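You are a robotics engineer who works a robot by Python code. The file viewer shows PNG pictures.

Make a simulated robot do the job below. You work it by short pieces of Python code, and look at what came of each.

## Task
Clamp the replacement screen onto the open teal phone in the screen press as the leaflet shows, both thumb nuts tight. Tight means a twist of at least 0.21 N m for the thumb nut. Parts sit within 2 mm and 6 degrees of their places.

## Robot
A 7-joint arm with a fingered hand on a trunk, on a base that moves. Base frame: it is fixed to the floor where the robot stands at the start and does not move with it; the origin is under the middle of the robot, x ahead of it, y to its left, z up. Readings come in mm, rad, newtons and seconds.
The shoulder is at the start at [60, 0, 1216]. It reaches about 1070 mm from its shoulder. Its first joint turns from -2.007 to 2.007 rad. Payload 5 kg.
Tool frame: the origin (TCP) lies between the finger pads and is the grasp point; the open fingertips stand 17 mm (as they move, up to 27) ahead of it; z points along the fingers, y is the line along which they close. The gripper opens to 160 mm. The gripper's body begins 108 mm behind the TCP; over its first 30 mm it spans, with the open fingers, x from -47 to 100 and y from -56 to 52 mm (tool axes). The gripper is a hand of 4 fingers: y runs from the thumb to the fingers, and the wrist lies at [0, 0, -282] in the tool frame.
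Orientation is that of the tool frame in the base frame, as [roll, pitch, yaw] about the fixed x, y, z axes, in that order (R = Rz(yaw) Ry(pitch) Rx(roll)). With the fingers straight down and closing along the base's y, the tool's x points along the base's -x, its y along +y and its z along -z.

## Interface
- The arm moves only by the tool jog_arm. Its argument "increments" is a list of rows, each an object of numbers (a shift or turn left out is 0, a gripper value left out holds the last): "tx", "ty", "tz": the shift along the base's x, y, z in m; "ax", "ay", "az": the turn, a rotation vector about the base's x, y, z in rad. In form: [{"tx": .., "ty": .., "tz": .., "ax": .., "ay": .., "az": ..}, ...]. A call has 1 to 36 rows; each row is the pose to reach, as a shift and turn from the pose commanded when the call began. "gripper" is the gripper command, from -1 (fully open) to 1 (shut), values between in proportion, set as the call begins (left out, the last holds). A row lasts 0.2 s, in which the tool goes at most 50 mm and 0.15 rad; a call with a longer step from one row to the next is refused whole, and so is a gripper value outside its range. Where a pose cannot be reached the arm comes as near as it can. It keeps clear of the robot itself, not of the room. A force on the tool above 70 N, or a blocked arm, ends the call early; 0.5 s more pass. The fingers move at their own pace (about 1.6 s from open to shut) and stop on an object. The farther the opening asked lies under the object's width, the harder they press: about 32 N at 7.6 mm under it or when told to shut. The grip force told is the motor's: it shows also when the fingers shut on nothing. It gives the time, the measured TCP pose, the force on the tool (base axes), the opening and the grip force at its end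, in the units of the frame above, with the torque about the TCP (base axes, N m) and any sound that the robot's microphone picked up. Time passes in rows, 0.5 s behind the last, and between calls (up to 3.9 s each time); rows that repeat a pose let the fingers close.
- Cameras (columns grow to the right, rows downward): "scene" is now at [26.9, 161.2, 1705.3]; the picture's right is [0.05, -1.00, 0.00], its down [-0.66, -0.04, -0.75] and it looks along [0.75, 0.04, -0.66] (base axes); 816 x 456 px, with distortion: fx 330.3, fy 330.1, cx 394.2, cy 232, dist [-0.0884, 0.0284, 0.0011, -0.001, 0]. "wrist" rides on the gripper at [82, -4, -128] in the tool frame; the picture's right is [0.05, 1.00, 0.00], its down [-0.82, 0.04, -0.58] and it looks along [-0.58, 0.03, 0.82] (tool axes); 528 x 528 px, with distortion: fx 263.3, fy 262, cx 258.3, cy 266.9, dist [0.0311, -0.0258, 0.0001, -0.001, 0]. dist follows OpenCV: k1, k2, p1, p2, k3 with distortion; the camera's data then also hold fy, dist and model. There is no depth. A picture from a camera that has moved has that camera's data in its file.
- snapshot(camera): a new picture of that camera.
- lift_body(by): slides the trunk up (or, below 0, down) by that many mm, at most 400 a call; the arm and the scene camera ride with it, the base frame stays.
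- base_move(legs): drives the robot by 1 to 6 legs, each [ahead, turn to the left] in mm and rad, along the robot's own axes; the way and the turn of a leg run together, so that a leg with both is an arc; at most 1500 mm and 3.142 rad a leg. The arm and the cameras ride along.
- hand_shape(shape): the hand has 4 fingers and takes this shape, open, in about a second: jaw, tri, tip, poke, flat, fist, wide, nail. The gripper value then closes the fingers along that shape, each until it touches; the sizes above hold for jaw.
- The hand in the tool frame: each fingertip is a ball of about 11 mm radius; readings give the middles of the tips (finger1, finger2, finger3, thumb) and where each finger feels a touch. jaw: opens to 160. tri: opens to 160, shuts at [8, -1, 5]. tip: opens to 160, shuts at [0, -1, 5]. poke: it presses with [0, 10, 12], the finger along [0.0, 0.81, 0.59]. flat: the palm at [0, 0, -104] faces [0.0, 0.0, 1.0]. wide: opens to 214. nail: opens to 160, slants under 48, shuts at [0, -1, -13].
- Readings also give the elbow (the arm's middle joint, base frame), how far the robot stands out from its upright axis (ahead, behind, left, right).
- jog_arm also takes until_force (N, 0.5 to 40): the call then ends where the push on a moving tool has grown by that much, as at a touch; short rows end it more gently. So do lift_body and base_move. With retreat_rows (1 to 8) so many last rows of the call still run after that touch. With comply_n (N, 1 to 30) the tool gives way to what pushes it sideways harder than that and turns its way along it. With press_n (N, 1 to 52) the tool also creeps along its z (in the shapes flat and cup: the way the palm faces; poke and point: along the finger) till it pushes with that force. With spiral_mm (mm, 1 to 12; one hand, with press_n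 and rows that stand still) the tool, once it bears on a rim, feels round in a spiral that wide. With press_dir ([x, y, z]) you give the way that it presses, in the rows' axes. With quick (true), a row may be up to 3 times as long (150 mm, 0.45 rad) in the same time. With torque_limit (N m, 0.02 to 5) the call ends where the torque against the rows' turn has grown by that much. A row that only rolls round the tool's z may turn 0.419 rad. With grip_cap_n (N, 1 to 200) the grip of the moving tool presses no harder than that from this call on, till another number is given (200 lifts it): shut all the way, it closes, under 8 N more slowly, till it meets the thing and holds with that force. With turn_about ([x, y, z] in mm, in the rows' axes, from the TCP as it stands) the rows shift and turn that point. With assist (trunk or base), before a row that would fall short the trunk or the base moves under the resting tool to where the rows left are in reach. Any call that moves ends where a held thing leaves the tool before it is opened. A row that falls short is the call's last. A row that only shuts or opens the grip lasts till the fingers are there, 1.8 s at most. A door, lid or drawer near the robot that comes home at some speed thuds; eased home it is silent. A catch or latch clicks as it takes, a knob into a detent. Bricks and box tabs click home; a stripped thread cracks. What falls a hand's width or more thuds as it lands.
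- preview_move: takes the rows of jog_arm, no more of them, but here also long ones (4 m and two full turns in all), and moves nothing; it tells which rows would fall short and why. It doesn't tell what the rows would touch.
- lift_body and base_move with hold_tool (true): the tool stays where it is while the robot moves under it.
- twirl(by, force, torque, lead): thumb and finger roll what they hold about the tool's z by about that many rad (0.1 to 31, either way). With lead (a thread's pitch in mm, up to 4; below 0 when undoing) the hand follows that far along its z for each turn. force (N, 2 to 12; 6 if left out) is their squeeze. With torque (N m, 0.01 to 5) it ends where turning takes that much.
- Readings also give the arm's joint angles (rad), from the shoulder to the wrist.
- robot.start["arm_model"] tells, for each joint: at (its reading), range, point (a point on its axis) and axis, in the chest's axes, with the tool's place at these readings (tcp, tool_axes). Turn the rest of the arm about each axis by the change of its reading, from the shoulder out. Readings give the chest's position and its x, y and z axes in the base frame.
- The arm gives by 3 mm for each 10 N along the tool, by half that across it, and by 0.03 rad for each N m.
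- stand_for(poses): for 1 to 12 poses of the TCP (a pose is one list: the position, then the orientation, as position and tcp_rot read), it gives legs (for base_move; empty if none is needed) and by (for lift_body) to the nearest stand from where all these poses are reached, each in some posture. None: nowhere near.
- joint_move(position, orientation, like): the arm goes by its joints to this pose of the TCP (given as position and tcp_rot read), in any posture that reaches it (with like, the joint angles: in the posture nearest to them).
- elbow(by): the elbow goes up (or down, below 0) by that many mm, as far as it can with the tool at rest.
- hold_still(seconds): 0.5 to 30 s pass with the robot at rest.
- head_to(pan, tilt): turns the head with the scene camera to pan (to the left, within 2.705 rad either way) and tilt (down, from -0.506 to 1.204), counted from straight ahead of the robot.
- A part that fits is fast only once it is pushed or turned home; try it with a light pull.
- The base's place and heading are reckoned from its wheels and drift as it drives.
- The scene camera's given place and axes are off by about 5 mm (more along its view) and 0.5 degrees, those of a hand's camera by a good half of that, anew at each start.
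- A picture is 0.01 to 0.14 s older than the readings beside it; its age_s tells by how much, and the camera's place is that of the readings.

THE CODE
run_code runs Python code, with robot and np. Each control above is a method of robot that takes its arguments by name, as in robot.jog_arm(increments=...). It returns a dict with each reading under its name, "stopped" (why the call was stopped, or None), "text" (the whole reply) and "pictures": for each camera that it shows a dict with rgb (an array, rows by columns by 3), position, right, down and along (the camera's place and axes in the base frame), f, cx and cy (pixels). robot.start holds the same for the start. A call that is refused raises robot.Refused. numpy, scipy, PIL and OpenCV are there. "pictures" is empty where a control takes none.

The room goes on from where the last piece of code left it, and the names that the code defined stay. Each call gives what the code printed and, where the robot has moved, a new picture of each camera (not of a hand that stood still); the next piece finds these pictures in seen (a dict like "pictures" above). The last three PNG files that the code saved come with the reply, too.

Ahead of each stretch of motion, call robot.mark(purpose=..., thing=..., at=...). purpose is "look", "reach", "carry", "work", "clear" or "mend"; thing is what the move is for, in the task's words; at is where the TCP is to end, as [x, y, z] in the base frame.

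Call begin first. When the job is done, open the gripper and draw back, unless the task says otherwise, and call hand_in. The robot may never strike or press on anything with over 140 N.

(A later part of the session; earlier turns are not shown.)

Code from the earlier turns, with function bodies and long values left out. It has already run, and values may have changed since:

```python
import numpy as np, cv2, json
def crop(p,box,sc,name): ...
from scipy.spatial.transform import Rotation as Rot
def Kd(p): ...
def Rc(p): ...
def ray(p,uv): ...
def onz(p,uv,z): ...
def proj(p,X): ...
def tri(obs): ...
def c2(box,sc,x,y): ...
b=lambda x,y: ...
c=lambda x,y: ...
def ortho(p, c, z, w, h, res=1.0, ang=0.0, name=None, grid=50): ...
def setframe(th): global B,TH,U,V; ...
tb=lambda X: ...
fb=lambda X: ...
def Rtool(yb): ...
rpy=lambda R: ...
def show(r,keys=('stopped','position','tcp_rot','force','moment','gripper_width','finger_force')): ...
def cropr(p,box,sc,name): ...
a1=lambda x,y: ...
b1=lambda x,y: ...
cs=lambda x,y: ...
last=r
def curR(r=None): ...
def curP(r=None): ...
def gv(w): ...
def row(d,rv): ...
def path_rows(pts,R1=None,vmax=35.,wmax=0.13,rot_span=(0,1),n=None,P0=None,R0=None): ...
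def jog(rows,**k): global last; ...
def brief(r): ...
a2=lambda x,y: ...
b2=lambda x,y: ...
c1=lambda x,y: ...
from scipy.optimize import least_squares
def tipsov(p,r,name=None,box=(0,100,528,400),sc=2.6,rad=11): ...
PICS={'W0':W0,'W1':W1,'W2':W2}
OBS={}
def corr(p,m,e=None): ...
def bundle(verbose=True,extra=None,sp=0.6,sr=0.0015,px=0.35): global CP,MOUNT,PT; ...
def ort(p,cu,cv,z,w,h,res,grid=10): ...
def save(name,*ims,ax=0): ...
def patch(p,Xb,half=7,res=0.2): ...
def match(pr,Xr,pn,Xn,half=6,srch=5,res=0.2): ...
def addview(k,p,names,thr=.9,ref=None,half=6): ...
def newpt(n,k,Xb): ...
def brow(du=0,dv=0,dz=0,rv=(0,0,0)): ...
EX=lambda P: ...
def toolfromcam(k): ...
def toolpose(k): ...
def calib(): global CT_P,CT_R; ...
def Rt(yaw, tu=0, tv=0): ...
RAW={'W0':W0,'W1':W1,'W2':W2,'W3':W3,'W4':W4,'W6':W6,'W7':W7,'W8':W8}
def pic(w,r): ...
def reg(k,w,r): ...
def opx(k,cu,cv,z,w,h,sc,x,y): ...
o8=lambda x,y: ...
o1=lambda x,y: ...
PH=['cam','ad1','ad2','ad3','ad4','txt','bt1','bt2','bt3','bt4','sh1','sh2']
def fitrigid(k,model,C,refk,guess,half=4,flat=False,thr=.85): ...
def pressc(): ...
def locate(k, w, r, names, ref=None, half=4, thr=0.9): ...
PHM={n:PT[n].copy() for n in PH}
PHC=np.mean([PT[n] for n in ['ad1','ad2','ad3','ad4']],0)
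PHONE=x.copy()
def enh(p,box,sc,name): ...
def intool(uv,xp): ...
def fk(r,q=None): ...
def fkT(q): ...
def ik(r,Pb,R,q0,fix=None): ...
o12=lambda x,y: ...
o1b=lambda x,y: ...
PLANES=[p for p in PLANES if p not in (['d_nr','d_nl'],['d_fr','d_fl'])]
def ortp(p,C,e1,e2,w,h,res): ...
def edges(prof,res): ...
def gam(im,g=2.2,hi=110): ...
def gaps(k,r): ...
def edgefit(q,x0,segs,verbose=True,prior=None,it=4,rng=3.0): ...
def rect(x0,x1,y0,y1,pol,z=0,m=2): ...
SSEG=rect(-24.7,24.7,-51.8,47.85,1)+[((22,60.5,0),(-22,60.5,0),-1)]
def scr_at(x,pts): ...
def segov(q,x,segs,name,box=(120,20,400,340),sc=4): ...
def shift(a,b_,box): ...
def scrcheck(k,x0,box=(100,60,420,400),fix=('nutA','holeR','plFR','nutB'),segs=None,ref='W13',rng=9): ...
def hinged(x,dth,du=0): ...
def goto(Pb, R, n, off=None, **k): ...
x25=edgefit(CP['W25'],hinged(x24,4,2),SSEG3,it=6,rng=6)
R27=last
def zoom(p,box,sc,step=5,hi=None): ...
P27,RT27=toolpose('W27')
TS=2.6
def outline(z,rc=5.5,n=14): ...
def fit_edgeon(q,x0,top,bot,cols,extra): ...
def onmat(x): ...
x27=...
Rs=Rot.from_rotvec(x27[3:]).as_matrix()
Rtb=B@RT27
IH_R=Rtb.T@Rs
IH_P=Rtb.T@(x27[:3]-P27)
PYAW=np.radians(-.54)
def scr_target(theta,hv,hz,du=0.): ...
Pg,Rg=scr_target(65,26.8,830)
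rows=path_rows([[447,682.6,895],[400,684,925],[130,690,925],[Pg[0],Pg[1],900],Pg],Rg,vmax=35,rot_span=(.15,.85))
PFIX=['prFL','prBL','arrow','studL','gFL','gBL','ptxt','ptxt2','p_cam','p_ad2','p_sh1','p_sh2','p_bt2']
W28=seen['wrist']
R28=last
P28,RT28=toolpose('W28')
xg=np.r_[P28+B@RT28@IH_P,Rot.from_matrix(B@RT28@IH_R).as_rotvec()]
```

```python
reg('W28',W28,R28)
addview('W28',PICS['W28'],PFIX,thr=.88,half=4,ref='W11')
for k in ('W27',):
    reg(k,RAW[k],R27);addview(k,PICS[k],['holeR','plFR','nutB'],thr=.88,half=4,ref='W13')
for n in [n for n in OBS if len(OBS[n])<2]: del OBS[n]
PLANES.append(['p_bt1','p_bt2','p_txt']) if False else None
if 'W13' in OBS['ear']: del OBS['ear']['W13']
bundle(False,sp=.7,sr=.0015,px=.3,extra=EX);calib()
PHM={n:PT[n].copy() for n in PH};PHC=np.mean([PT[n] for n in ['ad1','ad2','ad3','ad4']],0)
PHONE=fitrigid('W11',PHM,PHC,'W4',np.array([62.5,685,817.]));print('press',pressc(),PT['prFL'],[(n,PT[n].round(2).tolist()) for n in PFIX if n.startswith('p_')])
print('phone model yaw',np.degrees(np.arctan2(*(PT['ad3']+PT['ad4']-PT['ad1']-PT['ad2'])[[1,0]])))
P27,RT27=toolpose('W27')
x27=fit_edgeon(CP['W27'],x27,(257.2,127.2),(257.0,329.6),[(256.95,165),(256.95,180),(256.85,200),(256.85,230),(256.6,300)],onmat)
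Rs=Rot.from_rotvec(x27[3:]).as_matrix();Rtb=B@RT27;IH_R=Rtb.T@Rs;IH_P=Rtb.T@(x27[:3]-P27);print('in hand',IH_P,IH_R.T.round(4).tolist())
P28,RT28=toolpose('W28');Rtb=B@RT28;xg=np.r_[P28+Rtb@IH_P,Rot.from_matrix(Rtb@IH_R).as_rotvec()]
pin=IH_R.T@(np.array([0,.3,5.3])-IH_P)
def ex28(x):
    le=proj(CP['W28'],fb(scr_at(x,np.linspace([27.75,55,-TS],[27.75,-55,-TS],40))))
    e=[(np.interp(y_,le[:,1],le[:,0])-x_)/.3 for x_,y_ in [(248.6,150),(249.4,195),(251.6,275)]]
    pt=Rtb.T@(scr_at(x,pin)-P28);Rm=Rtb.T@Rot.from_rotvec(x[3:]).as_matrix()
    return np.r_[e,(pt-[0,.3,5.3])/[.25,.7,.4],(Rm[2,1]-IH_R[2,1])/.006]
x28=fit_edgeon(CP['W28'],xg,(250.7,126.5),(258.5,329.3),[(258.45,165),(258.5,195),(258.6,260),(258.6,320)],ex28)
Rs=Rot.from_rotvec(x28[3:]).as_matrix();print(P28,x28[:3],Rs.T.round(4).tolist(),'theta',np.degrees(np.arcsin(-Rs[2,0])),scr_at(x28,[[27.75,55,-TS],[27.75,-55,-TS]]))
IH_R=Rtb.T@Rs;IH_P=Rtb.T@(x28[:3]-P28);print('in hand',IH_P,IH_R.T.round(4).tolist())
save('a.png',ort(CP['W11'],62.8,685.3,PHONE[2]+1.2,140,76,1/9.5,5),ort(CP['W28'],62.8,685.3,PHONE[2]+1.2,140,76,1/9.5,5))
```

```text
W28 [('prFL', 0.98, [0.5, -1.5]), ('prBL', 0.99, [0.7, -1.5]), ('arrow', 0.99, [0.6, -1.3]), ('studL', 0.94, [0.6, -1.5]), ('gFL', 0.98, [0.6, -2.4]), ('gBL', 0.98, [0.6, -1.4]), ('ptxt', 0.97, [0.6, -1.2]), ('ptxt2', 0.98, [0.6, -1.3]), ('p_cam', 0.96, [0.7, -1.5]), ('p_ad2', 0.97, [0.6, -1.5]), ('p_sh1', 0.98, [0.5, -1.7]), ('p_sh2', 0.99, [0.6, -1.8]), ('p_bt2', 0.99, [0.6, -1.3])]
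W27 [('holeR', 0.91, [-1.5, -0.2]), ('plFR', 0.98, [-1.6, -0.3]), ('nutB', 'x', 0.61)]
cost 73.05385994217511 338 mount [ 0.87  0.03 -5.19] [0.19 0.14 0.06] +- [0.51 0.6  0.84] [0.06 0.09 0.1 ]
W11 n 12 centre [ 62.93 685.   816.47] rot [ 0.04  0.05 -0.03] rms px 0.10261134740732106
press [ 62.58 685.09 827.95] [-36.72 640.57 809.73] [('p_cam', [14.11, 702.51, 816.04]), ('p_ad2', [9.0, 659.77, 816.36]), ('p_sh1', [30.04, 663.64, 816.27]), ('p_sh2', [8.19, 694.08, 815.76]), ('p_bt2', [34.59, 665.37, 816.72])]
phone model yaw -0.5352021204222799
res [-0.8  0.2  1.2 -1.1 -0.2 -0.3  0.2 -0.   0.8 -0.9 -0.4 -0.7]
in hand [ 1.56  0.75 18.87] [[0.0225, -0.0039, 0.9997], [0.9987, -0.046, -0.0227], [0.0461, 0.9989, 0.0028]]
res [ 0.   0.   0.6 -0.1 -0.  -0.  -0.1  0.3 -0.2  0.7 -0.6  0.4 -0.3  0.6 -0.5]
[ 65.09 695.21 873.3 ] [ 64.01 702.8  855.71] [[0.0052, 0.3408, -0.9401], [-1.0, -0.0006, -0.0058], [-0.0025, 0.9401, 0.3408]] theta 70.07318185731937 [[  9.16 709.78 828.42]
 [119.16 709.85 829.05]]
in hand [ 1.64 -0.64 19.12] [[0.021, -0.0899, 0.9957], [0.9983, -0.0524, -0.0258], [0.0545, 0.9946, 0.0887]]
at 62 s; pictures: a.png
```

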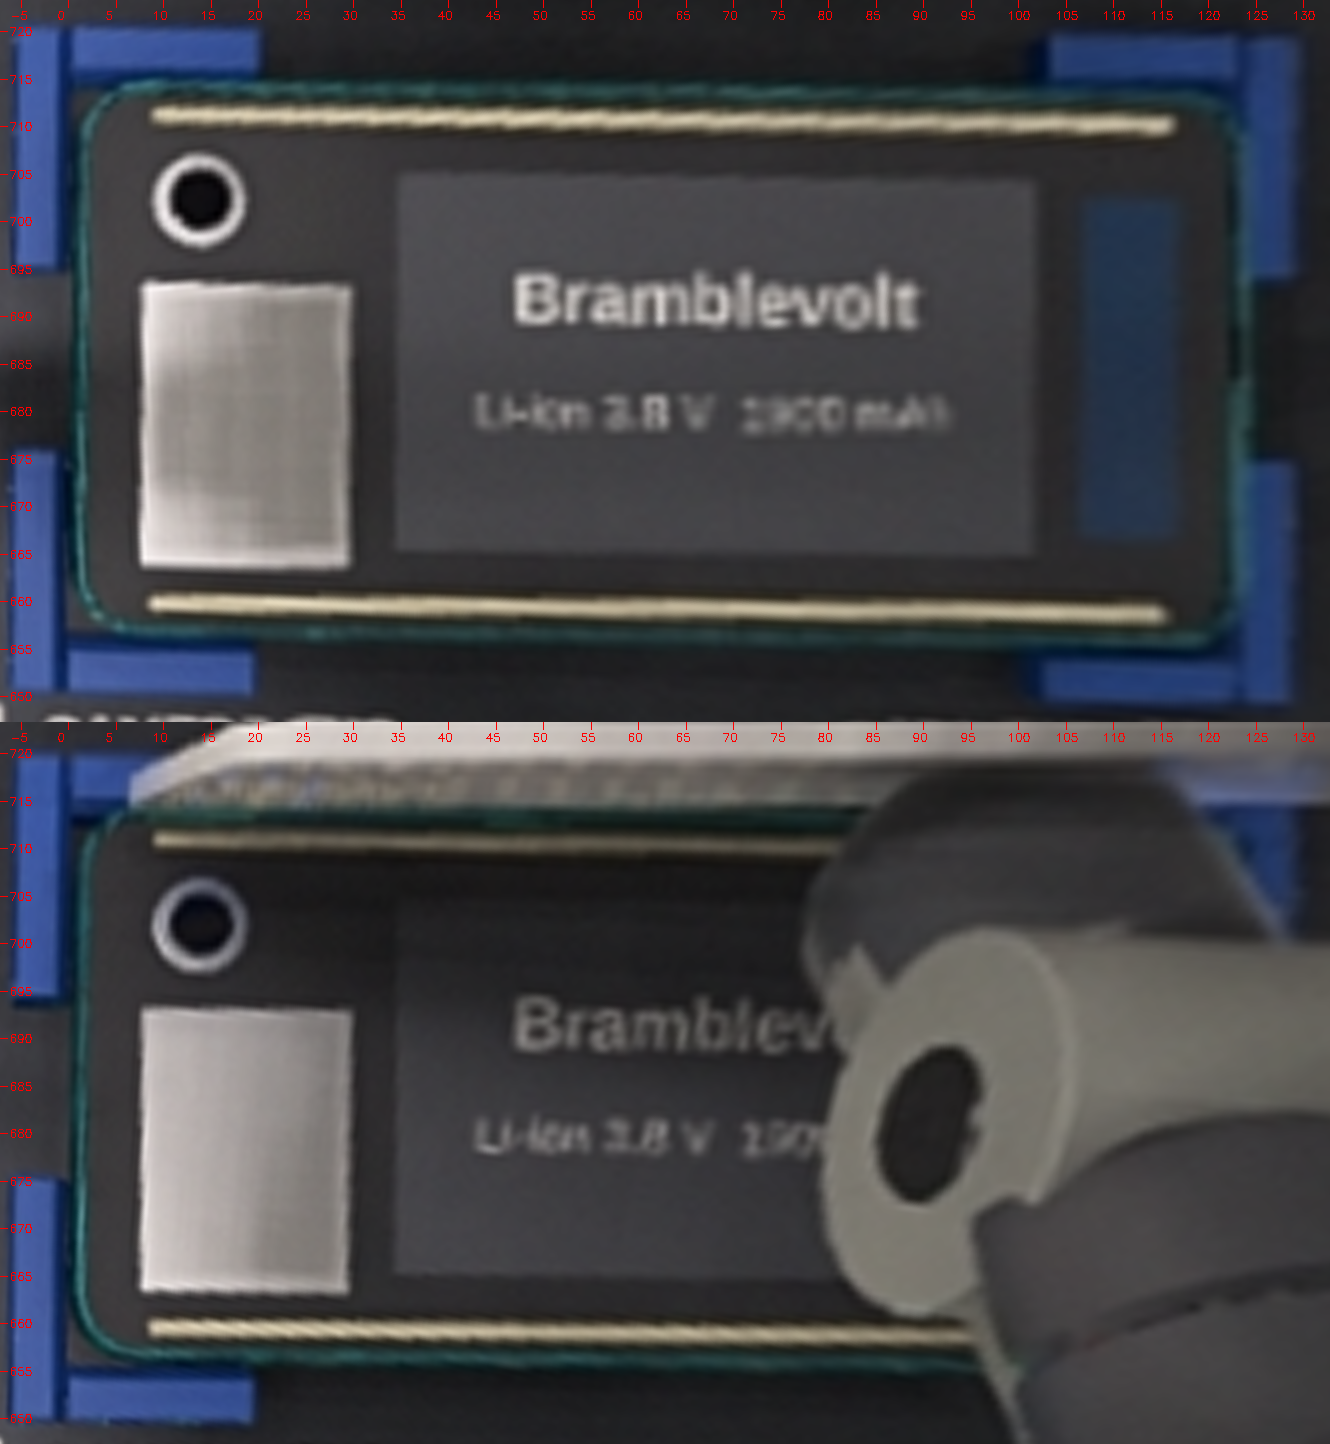

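```python
rv=np.radians([0,.33,-.59])
r=jog([brow(-.5,.1,-2.5,rv*.5),brow(-.9,.2,-6,rv),brow(-1.0,.2,-8.8,rv)],until_force=3)
```

```text
t 63.5 stop None | pos [ 61.88 693.87 862.2 ] yaw 86.29 tilt(u,v) 1.45 24.39 | F [-0.11 -0.28 -0.8 ] M [ 0.    0.01 -0.01] | w 0.0 f 10.3
    {'fingertips': [[30.5, 7.9, 5.7], [0.2, 9.9, 6.4], [-29.7, 10.9, 5.1], [-0.2, -12.4, 3.5]], 'touch': [[30.8, -1.3, 4.6], [0.3, 1.4, 5.5], [-31.6, 3.0, 4.9], [1.1, -2.3, 4.9]], 'joint angles': [0.291, 0.627, 0.225, 2.501, 0.375, -0.497, -0.185], "joints allow a turn about the tool's z of": [4.189, -5.411]}
at 63 s; pictures: scene, wrist
```

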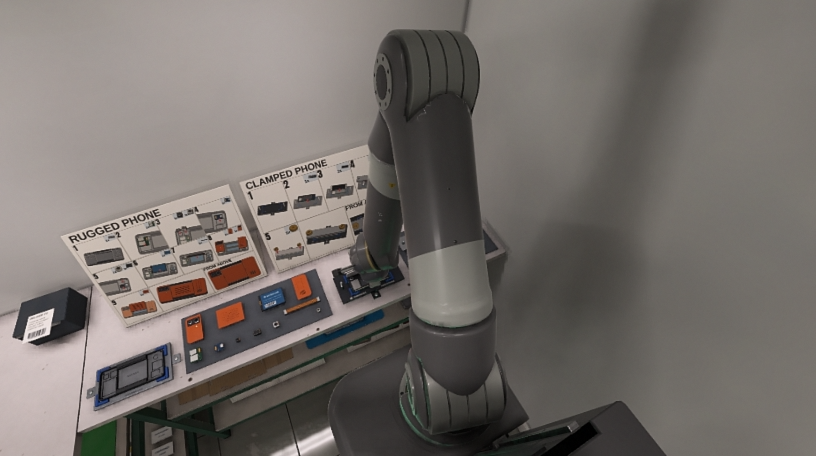

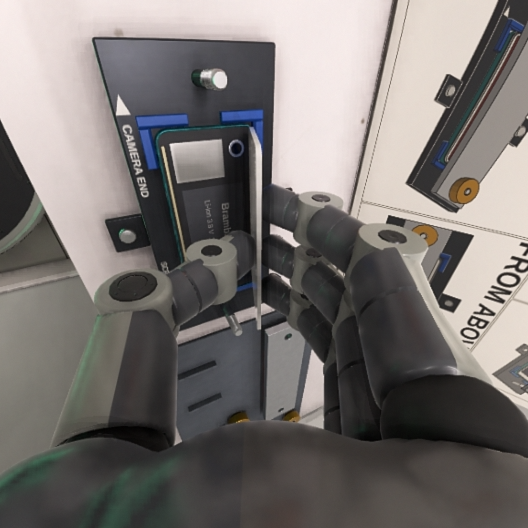

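```python
PFIX=[n for n in PFIX if n in OBS and n!='gFL']
def held(k,IHR=None,IHP=None):
    locate(k,seen['wrist'],last,PFIX,'W28',thr=.88);P,R=toolpose(k);Rtb=B@R
    x=np.r_[P+Rtb@IH_P,Rot.from_matrix(Rtb@IH_R).as_rotvec()];h=scr_at(x,[[27.75,55,-TS],[27.75,-55,-TS]])
    print('hinge',h.round(2).tolist(),'mid',h.mean(0),'| phone',PHONE[:3]);return x
x29=held('W29');W29=seen['wrist']
save('a.png',zoom(W28,(232,110,277,180),12),zoom(W29,(232,110,277,180),12),ax=1)
save('b.png',zoom(W28,(240,270,275,340),12),zoom(W29,(240,270,275,340),12),ax=1)
```

```text
W29 ['prFL', 'prBL', 'arrow', 'studL', 'gBL', 'ptxt', 'ptxt2', 'p_cam', 'p_ad2', 'p_sh1', 'p_sh2', 'p_bt2'] shift [1.15 0.8  0.43] rms 0.18 TCP [ 63.42 694.59 863.3 ] read [ 61.88 693.87 862.2 ]
hinge [[7.26, 709.81, 818.91], [117.26, 708.98, 818.68]] mid [ 62.26 709.39 818.8 ] | phone [ 62.93 685.   816.47]
at 63 s; pictures: a.png, b.png
```

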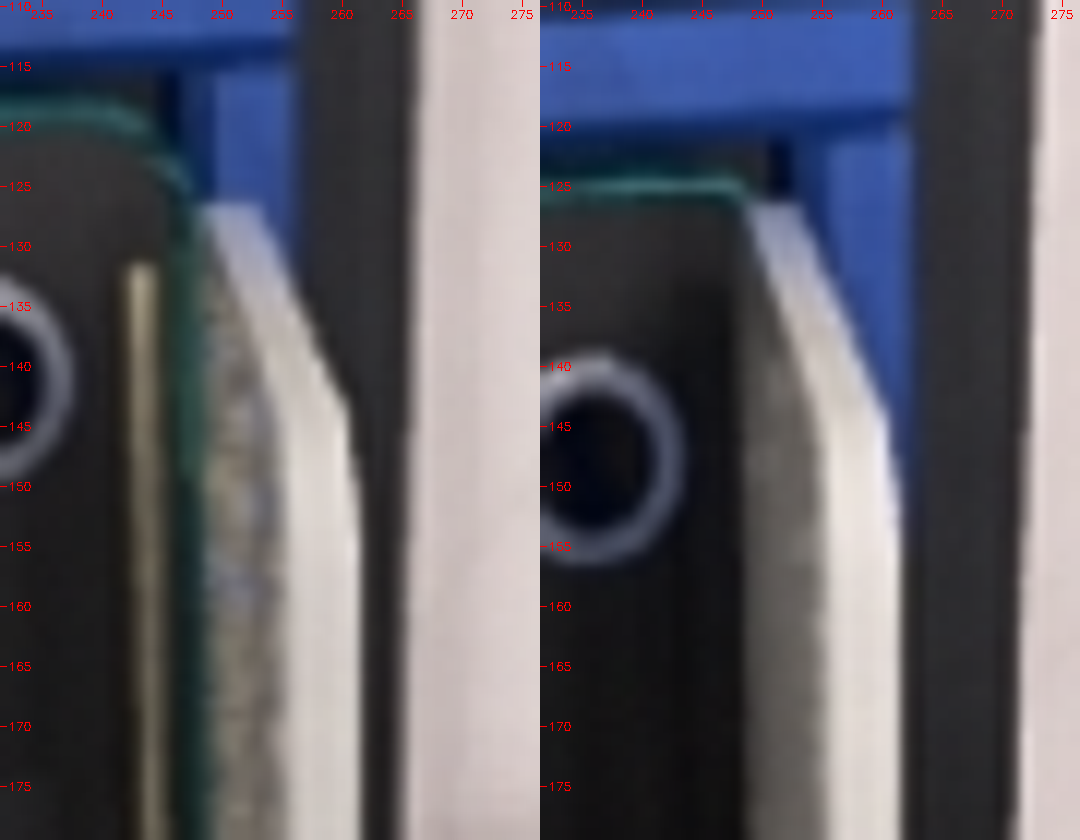

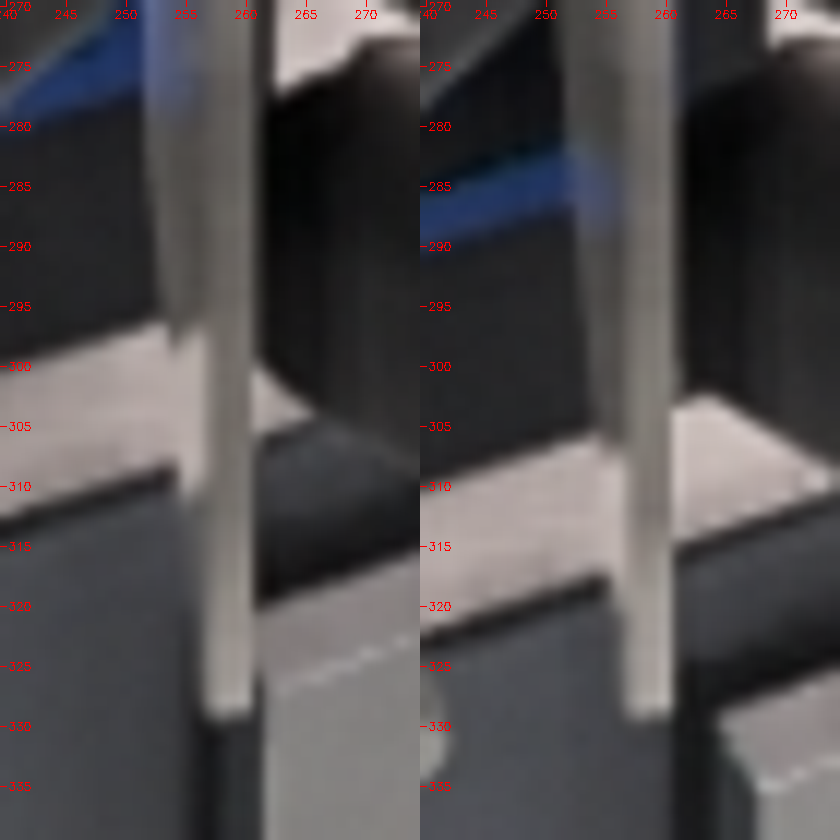

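```python
rows=[brow(.7,.6,-.2),brow(.8,.7,-.8)]+[brow(.8,.7,z) for z in np.arange(-1.4,-4.5,-.6)]
r=jog(rows,until_force=1.8)
```

```text
t 65.6 stop stopped in row 8: the force on the tool changed by as much as was asked; the commanded pose now lies on the row's line, as far along as the tool got | pos [ 64.04 695.69 860.1 ] yaw 86.29 tilt(u,v) 1.45 24.39 | F [ 0.5 -0.1  1.1] M [ 0.04  0.01 -0.03] | w 0.0 f 9.7
    {'fingertips': [[30.5, 7.9, 5.7], [0.2, 9.9, 6.4], [-29.7, 10.9, 5.1], [-0.2, -12.4, 3.5]], 'touch': [[30.2, -0.5, 5.1], [-0.3, 1.1, 5.0], [-31.6, 2.7, 5.4], [0.8, -2.2, 4.1]], 'joint angles': [0.297, 0.637, 0.225, 2.498, 0.368, -0.504, -0.183], "joints allow a turn about the tool's z of": [4.189, -5.411], 'stopped in row 8': "the force on the tool changed by as much as was asked; the commanded pose now lies on the row's line, as far along as the tool got"}
at 66 s; pictures: scene, wrist
```

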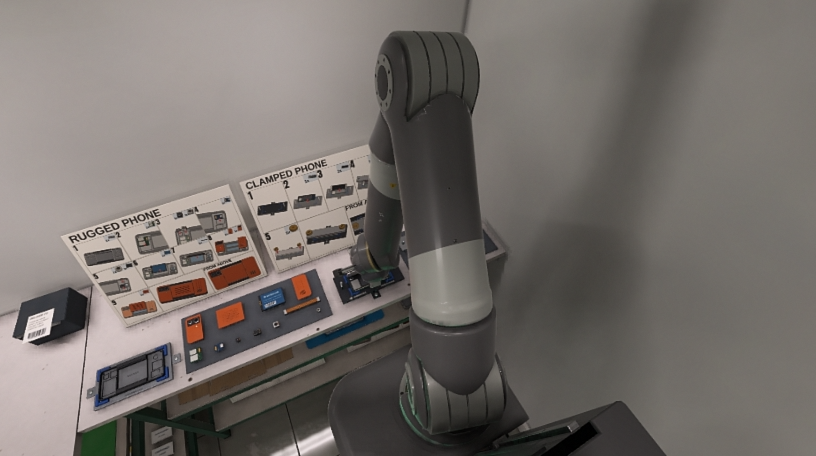

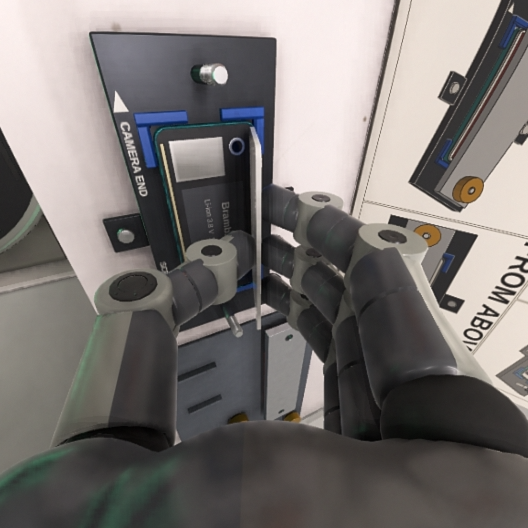

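```python
x30=held('W30');W30=seen['wrist']
save('a.png',zoom(W29,(232,110,277,180),12),zoom(W30,(232,110,277,180),12),ax=1)
save('b.png',zoom(W29,(240,270,275,340),12),zoom(W30,(240,270,275,340),12),ax=1)
```

```text
W30 ['prFL', 'prBL', 'arrow', 'studL', 'gBL', 'ptxt', 'ptxt2', 'p_cam', 'p_ad2', 'p_sh1', 'p_sh2', 'p_bt2'] shift [ 0.88 -0.09  0.38] rms 0.14 TCP [ 65.15 695.17 860.64] read [ 64.04 695.69 860.1 ]
hinge [[8.98, 710.4, 816.28], [118.98, 709.55, 816.0]] mid [ 63.98 709.98 816.14] | phone [ 62.93 685.   816.47]
at 66 s; pictures: a.png, b.png
```

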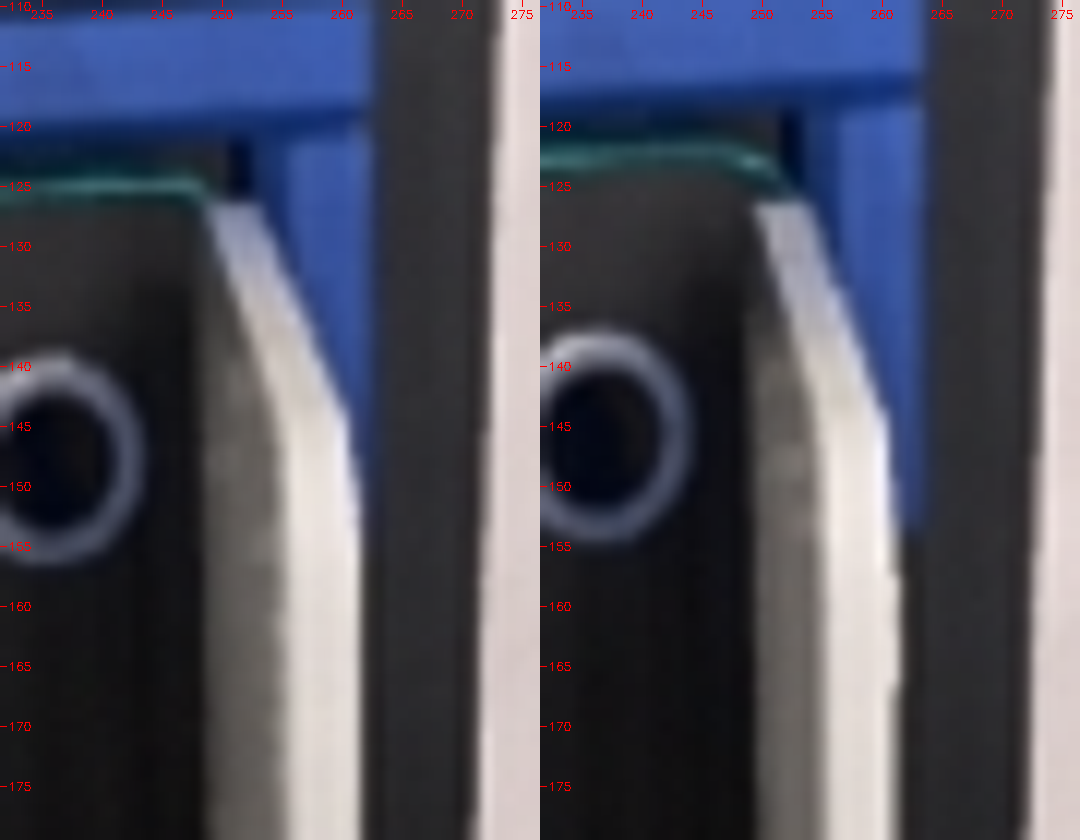

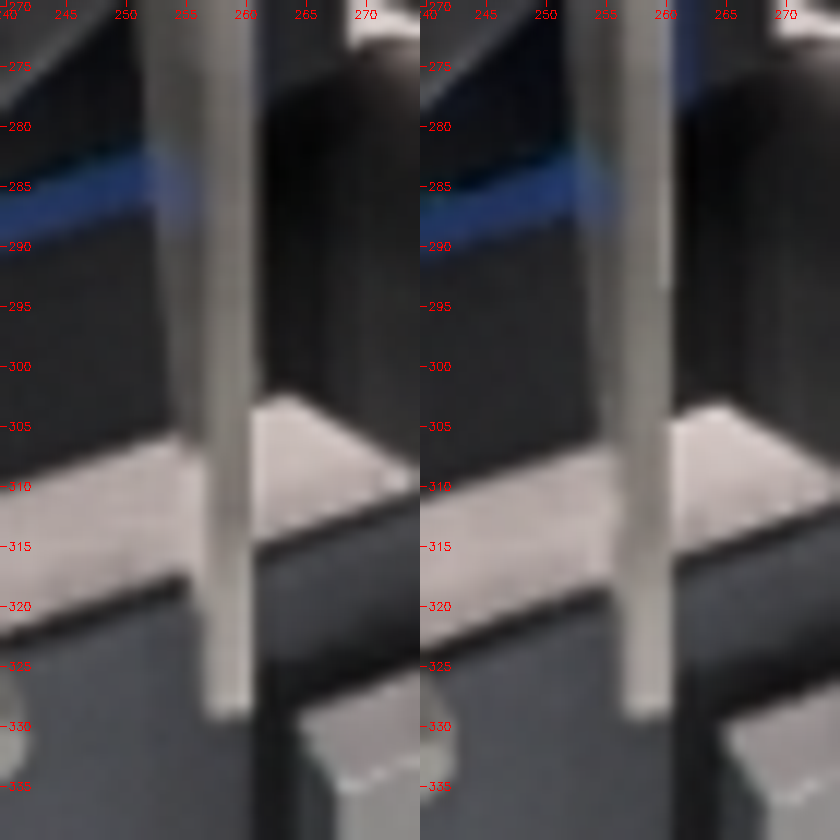

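```python
r=jog([brow(-.7,0,.15)])
```

```text
t 66.0 stop None | pos [ 63.74 696.03 859.8 ] yaw 86.29 tilt(u,v) 1.45 24.39 | F [-0.32  0.02  1.3 ] M [0.02 0.   0.  ] | w 0.0 f 9.6
    {'fingertips': [[30.5, 7.9, 5.7], [0.2, 9.9, 6.4], [-29.7, 10.9, 5.1], [-0.2, -12.4, 3.5]], 'touch': [[30.9, -1.1, 5.3], [0.3, 0.6, 5.3], [-31.1, 2.5, 5.4], [1.3, -2.1, 5.1]], 'joint angles': [0.293, 0.637, 0.225, 2.498, 0.372, -0.504, -0.183], "joints allow a turn about the tool's z of": [4.189, -5.411]}
at 66 s; pictures: scene, wrist
```

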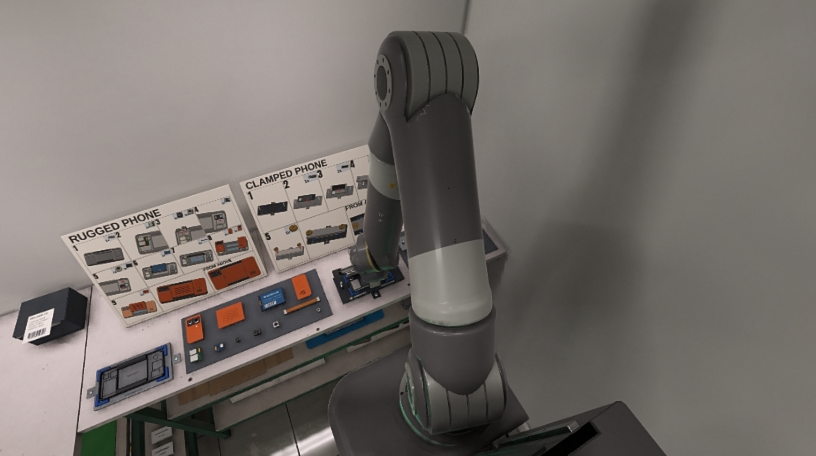

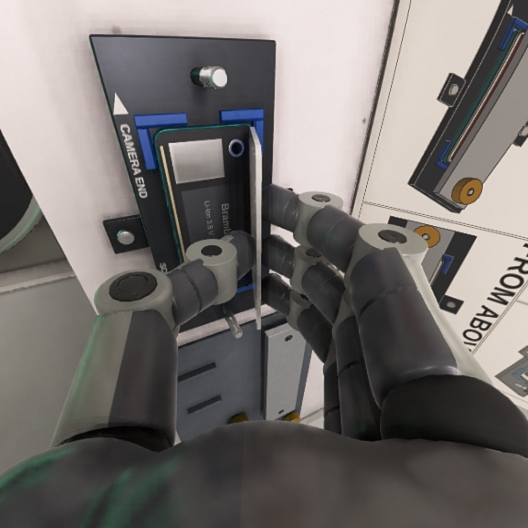

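```python
x31=held('W31');W31=seen['wrist']
save('a.png',zoom(W30,(232,110,277,180),12),zoom(W31,(232,110,277,180),12),ax=1)
```

```text
W31 ['prFL', 'prBL', 'arrow', 'studL', 'gBL', 'ptxt', 'ptxt2', 'p_cam', 'p_ad2', 'p_sh1', 'p_sh2', 'p_bt2'] shift [ 0.47 -0.18  0.62] rms 0.16 TCP [ 64.21 695.59 860.62] read [ 63.74 696.03 859.8 ]
hinge [[8.01, 710.76, 816.28], [118.0, 709.95, 815.94]] mid [ 63.   710.36 816.11] | phone [ 62.93 685.   816.47]
at 66 s; pictures: a.png
```

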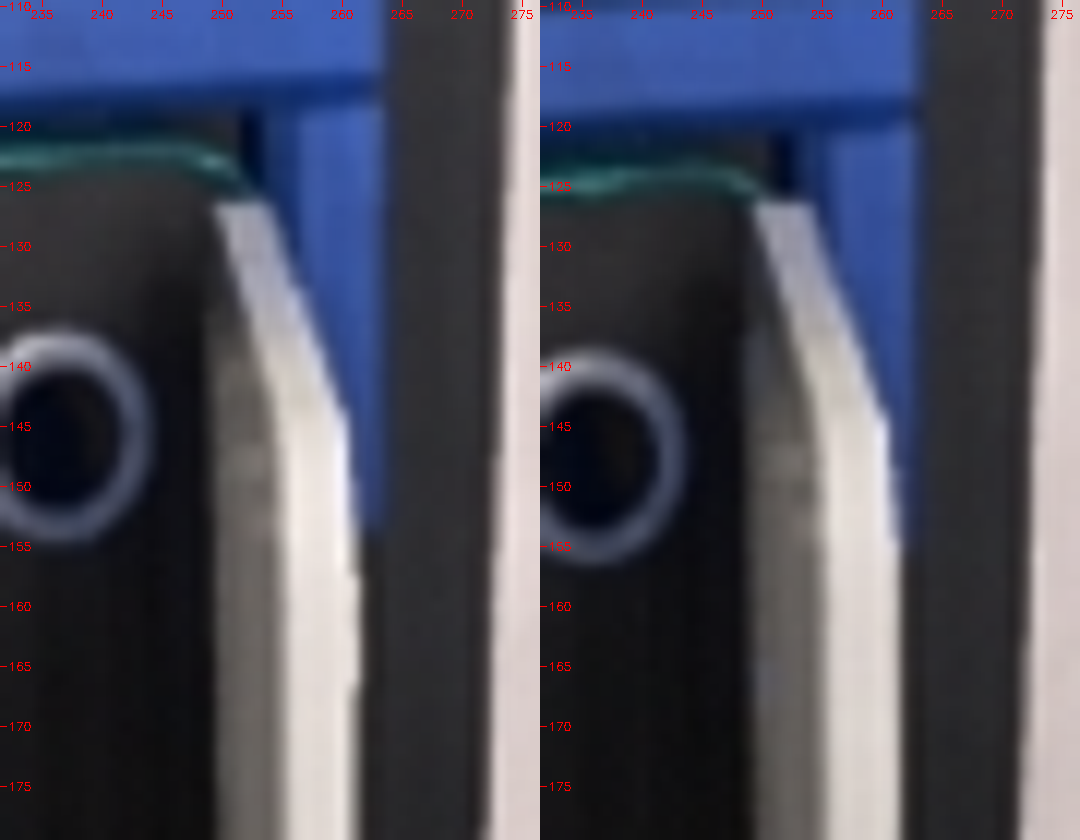

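```python
r=jog([brow(0,0,-.6),brow(0,0,-2.0),brow(0,0,-3.5)],gripper=gv(52))
```

```text
t 68.0 stop None | pos [ 64.42 695.31 857.4 ] yaw 86.29 tilt(u,v) 1.45 24.39 | F [ 0.54  0.53 -0.2 ] M [0.01 0.03 0.01] | w 51.6 f 0.0
    {'fingertips': [[29.6, 36.2, 5.6], [0.0, 36.8, 5.9], [-30.0, 36.3, 5.8], [-0.4, -39.3, 3.8]], 'joint angles': [0.291, 0.648, 0.223, 2.496, 0.374, -0.515, -0.18], "joints allow a turn about the tool's z of": [4.189, -5.411]}
at 68 s; pictures: scene, wrist
```

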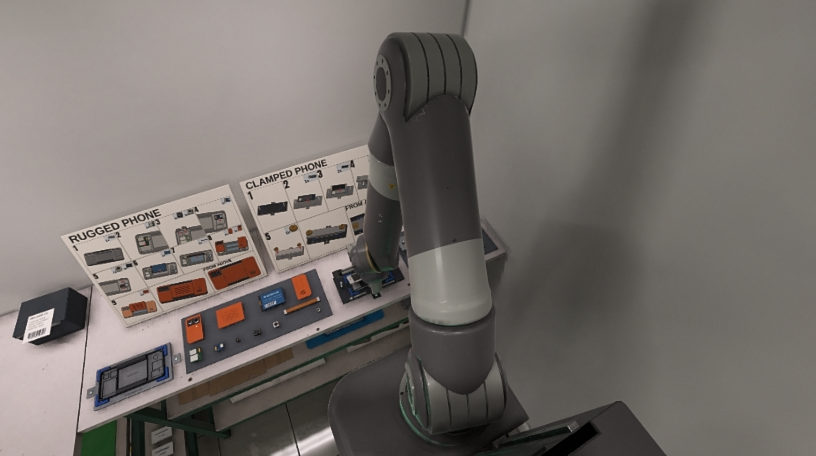

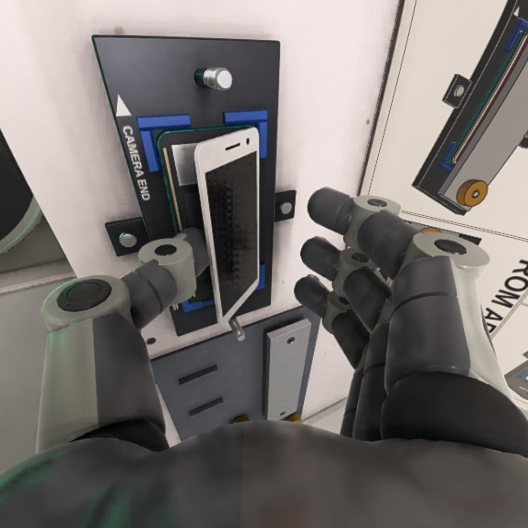

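```python
PF2=['prFL','prBL','arrow','studL','gBL','ptxt','ptxt2']
def scr2(k,x0,segs,rng=8,box=(130,90,370,350),fix=None,prior=None):
    locate(k,seen['wrist'],last,fix or PF2,'W28',thr=.88);P,R=toolpose(k)
    x=edgefit(CP[k],x0,segs,it=7,rng=rng,prior=prior);Rm=Rot.from_rotvec(x[3:]).as_matrix();h=scr_at(x,[[27.75,55,-TS],[27.75,-55,-TS]])
    print('theta',np.degrees(np.arcsin(-Rm[2,0])),'hinge',h.round(2).tolist(),h.mean(0))
    print('thumb',tb(fb(P)+R@last['fingertips'][3]),'fingers',tb(fb(P)+R@last['fingertips'][1]))
    segov(CP[k],x,segs,'a.png',box,4.6);return x
x32=scr2('W32',hinged(x31,-33),SSEG)
```

```text
W32 ['prFL', 'prBL', 'arrow', 'studL', 'gBL', 'ptxt', 'ptxt2'] shift [-0.47 -0.3   0.08] rms 0.23 TCP [ 63.78 694.57 857.55] read [ 64.42 695.31 857.4 ]
n 206 med px 0.10 centre [ 62.25 691.36 834.47] x axis [0.0017, 0.8113, -0.5846] y axis [-1.0, 0.0062, 0.0057]
theta 35.7729637926106 hinge [[7.27, 712.7, 816.45], [117.27, 712.01, 815.83]] [ 62.27 712.35 816.14]
thumb [ 61.89 660.69 837.36] fingers [ 66.16 730.29 867.89]
at 68 s; pictures: a.png
```

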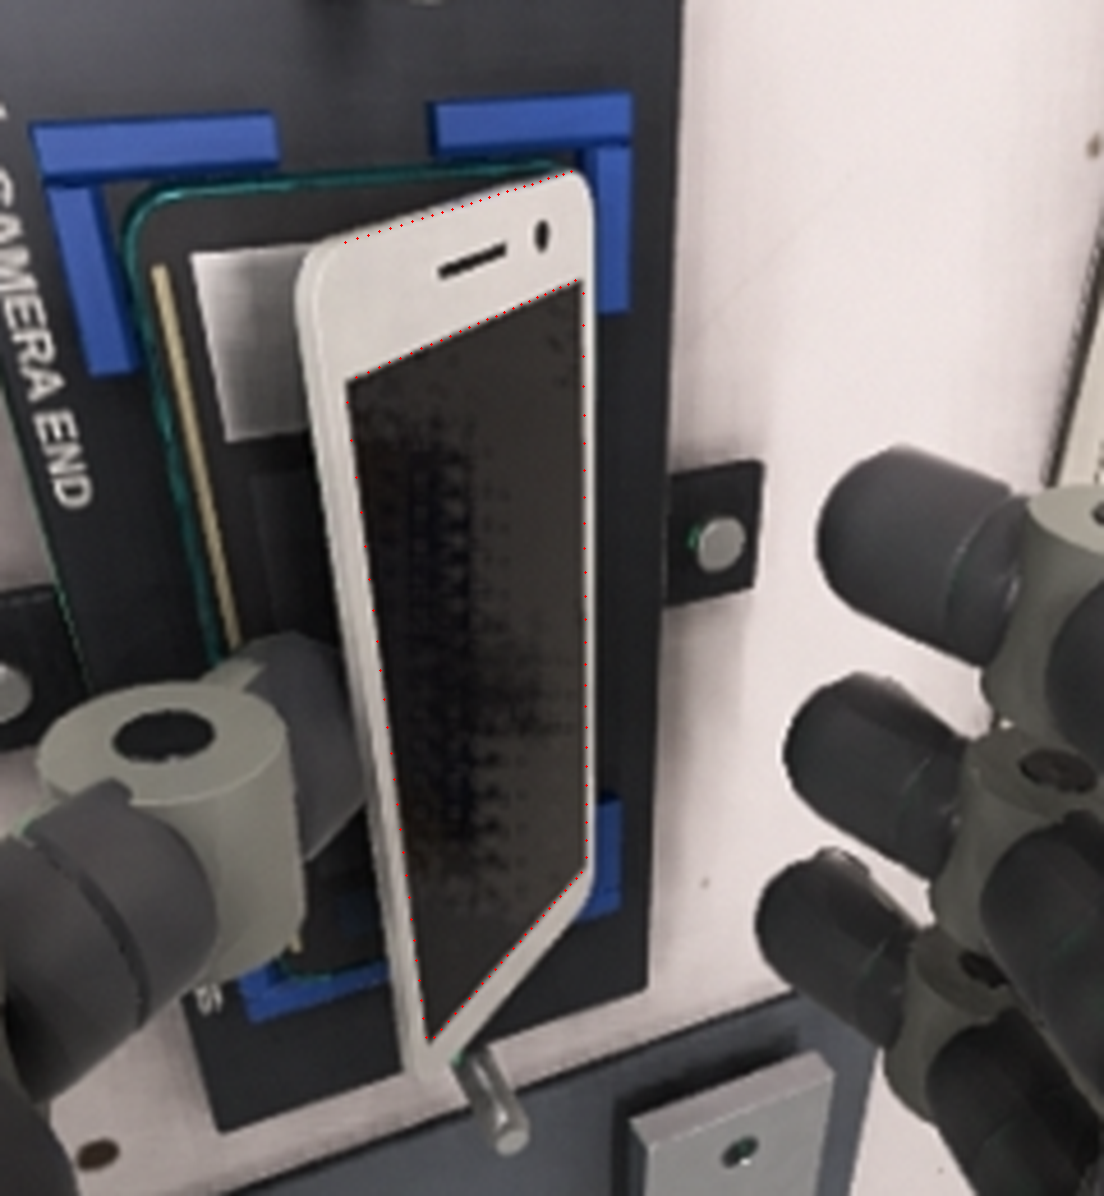

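```python
P0,R0=toolpose('W32');R0m=curR();th=np.array([-.3,-48.2,3.8])
rows=[]
for cv,cz,lam in [(652.5,834.7,24),(651.3,833.3,20),(650,831.5,16),(648.7,829.5,12),(647.4,827.8,9),(646.2,826.6,7),(645,826.2,6),(643.5,826.2,5),(641.5,826.5,4),(640,832,3),(639,846,2),(638.5,860,1),(638,866,0)]:
    f=(24-lam)/24;Rn=Rt(86.3+3.2*f,1.45*(1-f),lam*1.005)
    if lam==24:Rn=R0m
    Pn=np.array([62.2,cv,cz])-tb(Rn@th)
    rows.append(row(fb(Pn-P0),Rot.from_matrix(Rn@R0m.T).as_rotvec()))
print([round(1e3*np.hypot(q['tx'],q['ty']),1) for q in rows],[round(1e3*q['tz'],1) for q in rows],rows[0],rows[1])
print(robot.preview_move(increments=rows)['text'])
```

```text
[np.float64(0.9), np.float64(0.8), np.float64(0.7), np.float64(0.5), np.float64(0.5), np.float64(1.2), np.float64(2.2), np.float64(3.5), np.float64(5.4), np.float64(6.7), np.float64(7.6), np.float64(8.1), np.float64(8.5)] [1.1, -4.1, -9.0, -14.2, -18.4, -21.3, -22.5, -23.3, -23.9, -19.2, -6.1, 7.1, 12.3] {'tx': 0.000172968664421311, 'ty': -0.0008431271989889345, 'tz': 0.001147088486751045, 'ax': 0.0, 'ay': 0.0, 'az': 0.0} {'tx': 0.0007828078731371951, 'ty': -0.00025116491811138706, 'tz': -0.004086574188344912, 'ax': -0.032442018546575364, 'ay': 0.08311965079826963, 'az': 0.008199897139499193}
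every row is in reach
fingertips at the last pose, as now bent (base frame): [[681.0, 245.0, 863.0], [693.0, 218.0, 863.0], [703.0, 190.0, 863.0], [622.0, 190.0, 865.0]]
at 68 s; pictures: scene, wrist
```

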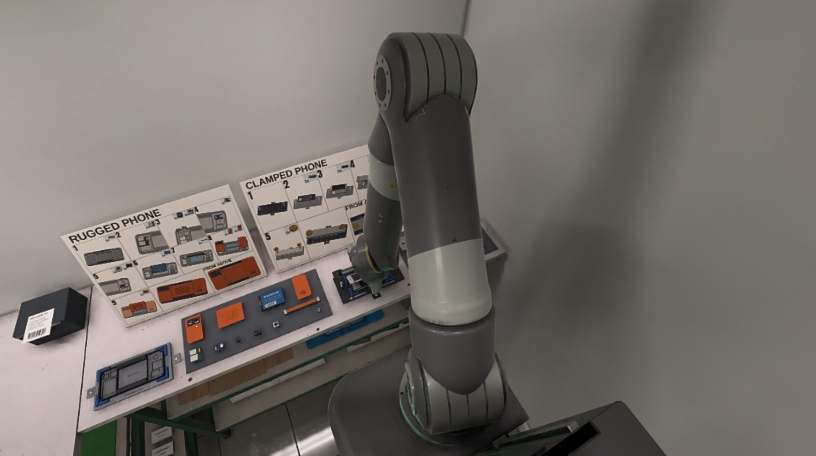

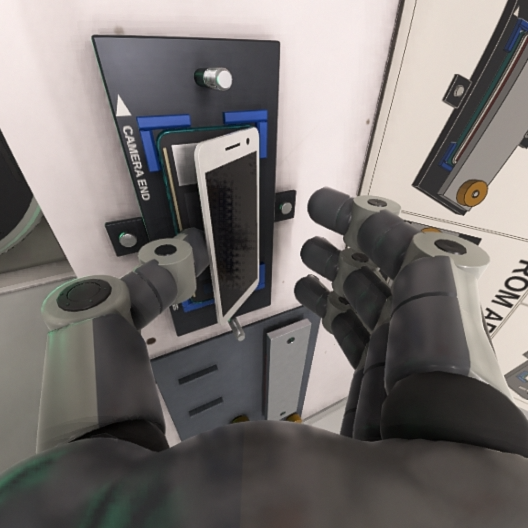

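```python
r=jog(rows[:9],gripper=gv(70))
robot.mark(purpose='clear',thing='replacement screen',at=[float(x) for x in fb([62,686,870])])
r=jog(path_rows([[62.5,686,870]],Rt(89.5,0,0),n=4))
```

```text
t 70.3 stop None | pos [ 62.56 689.48 833.5 ] yaw 89.03 tilt(u,v) 0.70 4.14 | F [ 0.63 -0.04  0.1 ] M [ 0.02 -0.04  0.02] | w 69.1 f 0.2
    {'fingertips': [[30.3, 44.3, 5.2], [-0.2, 44.6, 6.3], [-30.7, 45.1, 6.5], [-0.3, -47.2, 4.7]], 'joint angles': [-0.037, 0.691, -0.103, 2.232, 0.323, 0.183, -0.424], "joints allow a turn about the tool's z of": [4.538, -3.84]}
t 71.4 stop None | pos [ 63.01 686.38 870.3 ] yaw 89.56 tilt(u,v) -0.17 0.21 | F [-0.13 -0.05 -0.6 ] M [-0.02  0.01 -0.03] | w 69.1 f 0.1
    {'fingertips': [[30.3, 44.3, 5.2], [-0.2, 44.6, 6.3], [-30.7, 45.1, 6.5], [-0.3, -47.2, 4.7]], 'joint angles': [-0.094, 0.613, -0.18, 2.21, 0.225, 0.394, -0.443], "joints allow a turn about the tool's z of": [4.538, -3.665]}
at 71 s; pictures: scene, wrist
```

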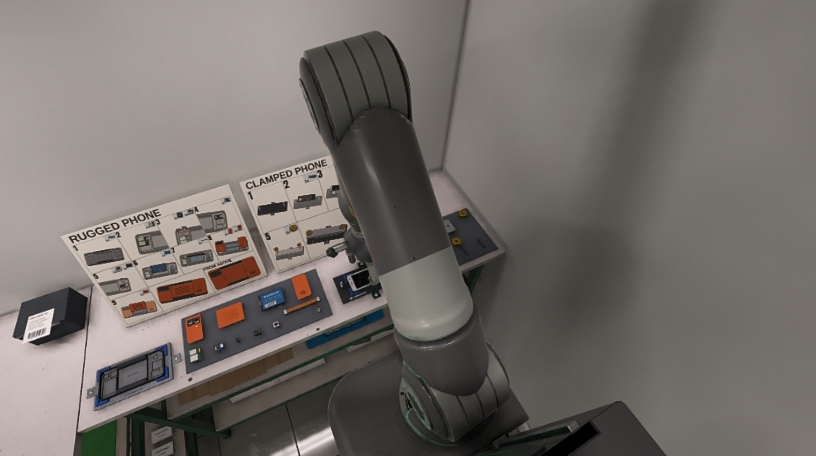

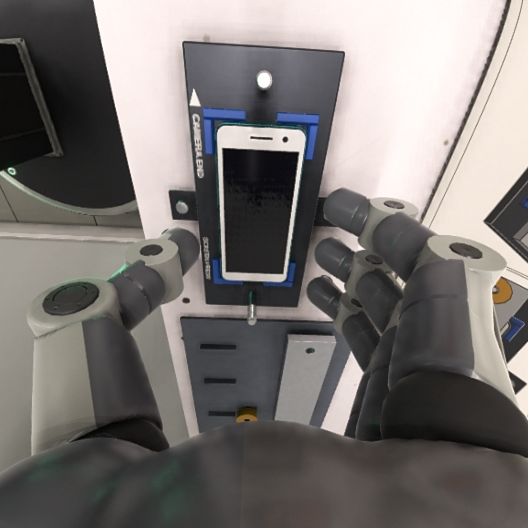

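```python
PF3=['prFL','prBL','prFR','prBR','arrow','studL','gFL','gBL','ptxt','ptxt2','stain']
W33=seen['wrist'];R33=last;locate('W33',W33,R33,PF3,'W11')
xs=np.r_[62.9,685,819,Rot.from_matrix(np.array([[0,1,0],[-1,0,0],[0,0,1.]]).T).as_rotvec()]
x33=edgefit(CP['W33'],xs,SSEG,it=6,rng=5);print(scr_at(x33,[[27.75,60.5,0],[-27.75,60.5,0],[27.75,-60.5,0],[-27.75,-60.5,0]]),PHONE[:3])
save('a.png',ort(CP['W33'],62.8,685.3,818,140,76,1/9.5,5),ort(CP['W11'],62.8,685.3,818,140,76,1/9.5,5))
```

```text
W33 ['prFL', 'prBL', 'prFR', 'prBR', 'arrow', 'studL', 'gFL', 'gBL', 'ptxt', 'ptxt2', 'stain'] shift [ 0.38 -0.18  0.48] rms 0.16 TCP [ 63.5  686.26 871.16] read [ 63.01 686.38 870.3 ]
n 225 med px 0.10 centre [ 62.92 685.76 819.31] x axis [0.0082, 1.0, -0.0025] y axis [-0.9999, 0.0082, 0.0115]
[[  2.66 714.01 819.94]
 [  2.2  658.51 820.07]
 [123.64 713.01 818.55]
 [123.19 657.52 818.69]] [ 62.93 685.   816.47]
at 71 s; pictures: a.png
```

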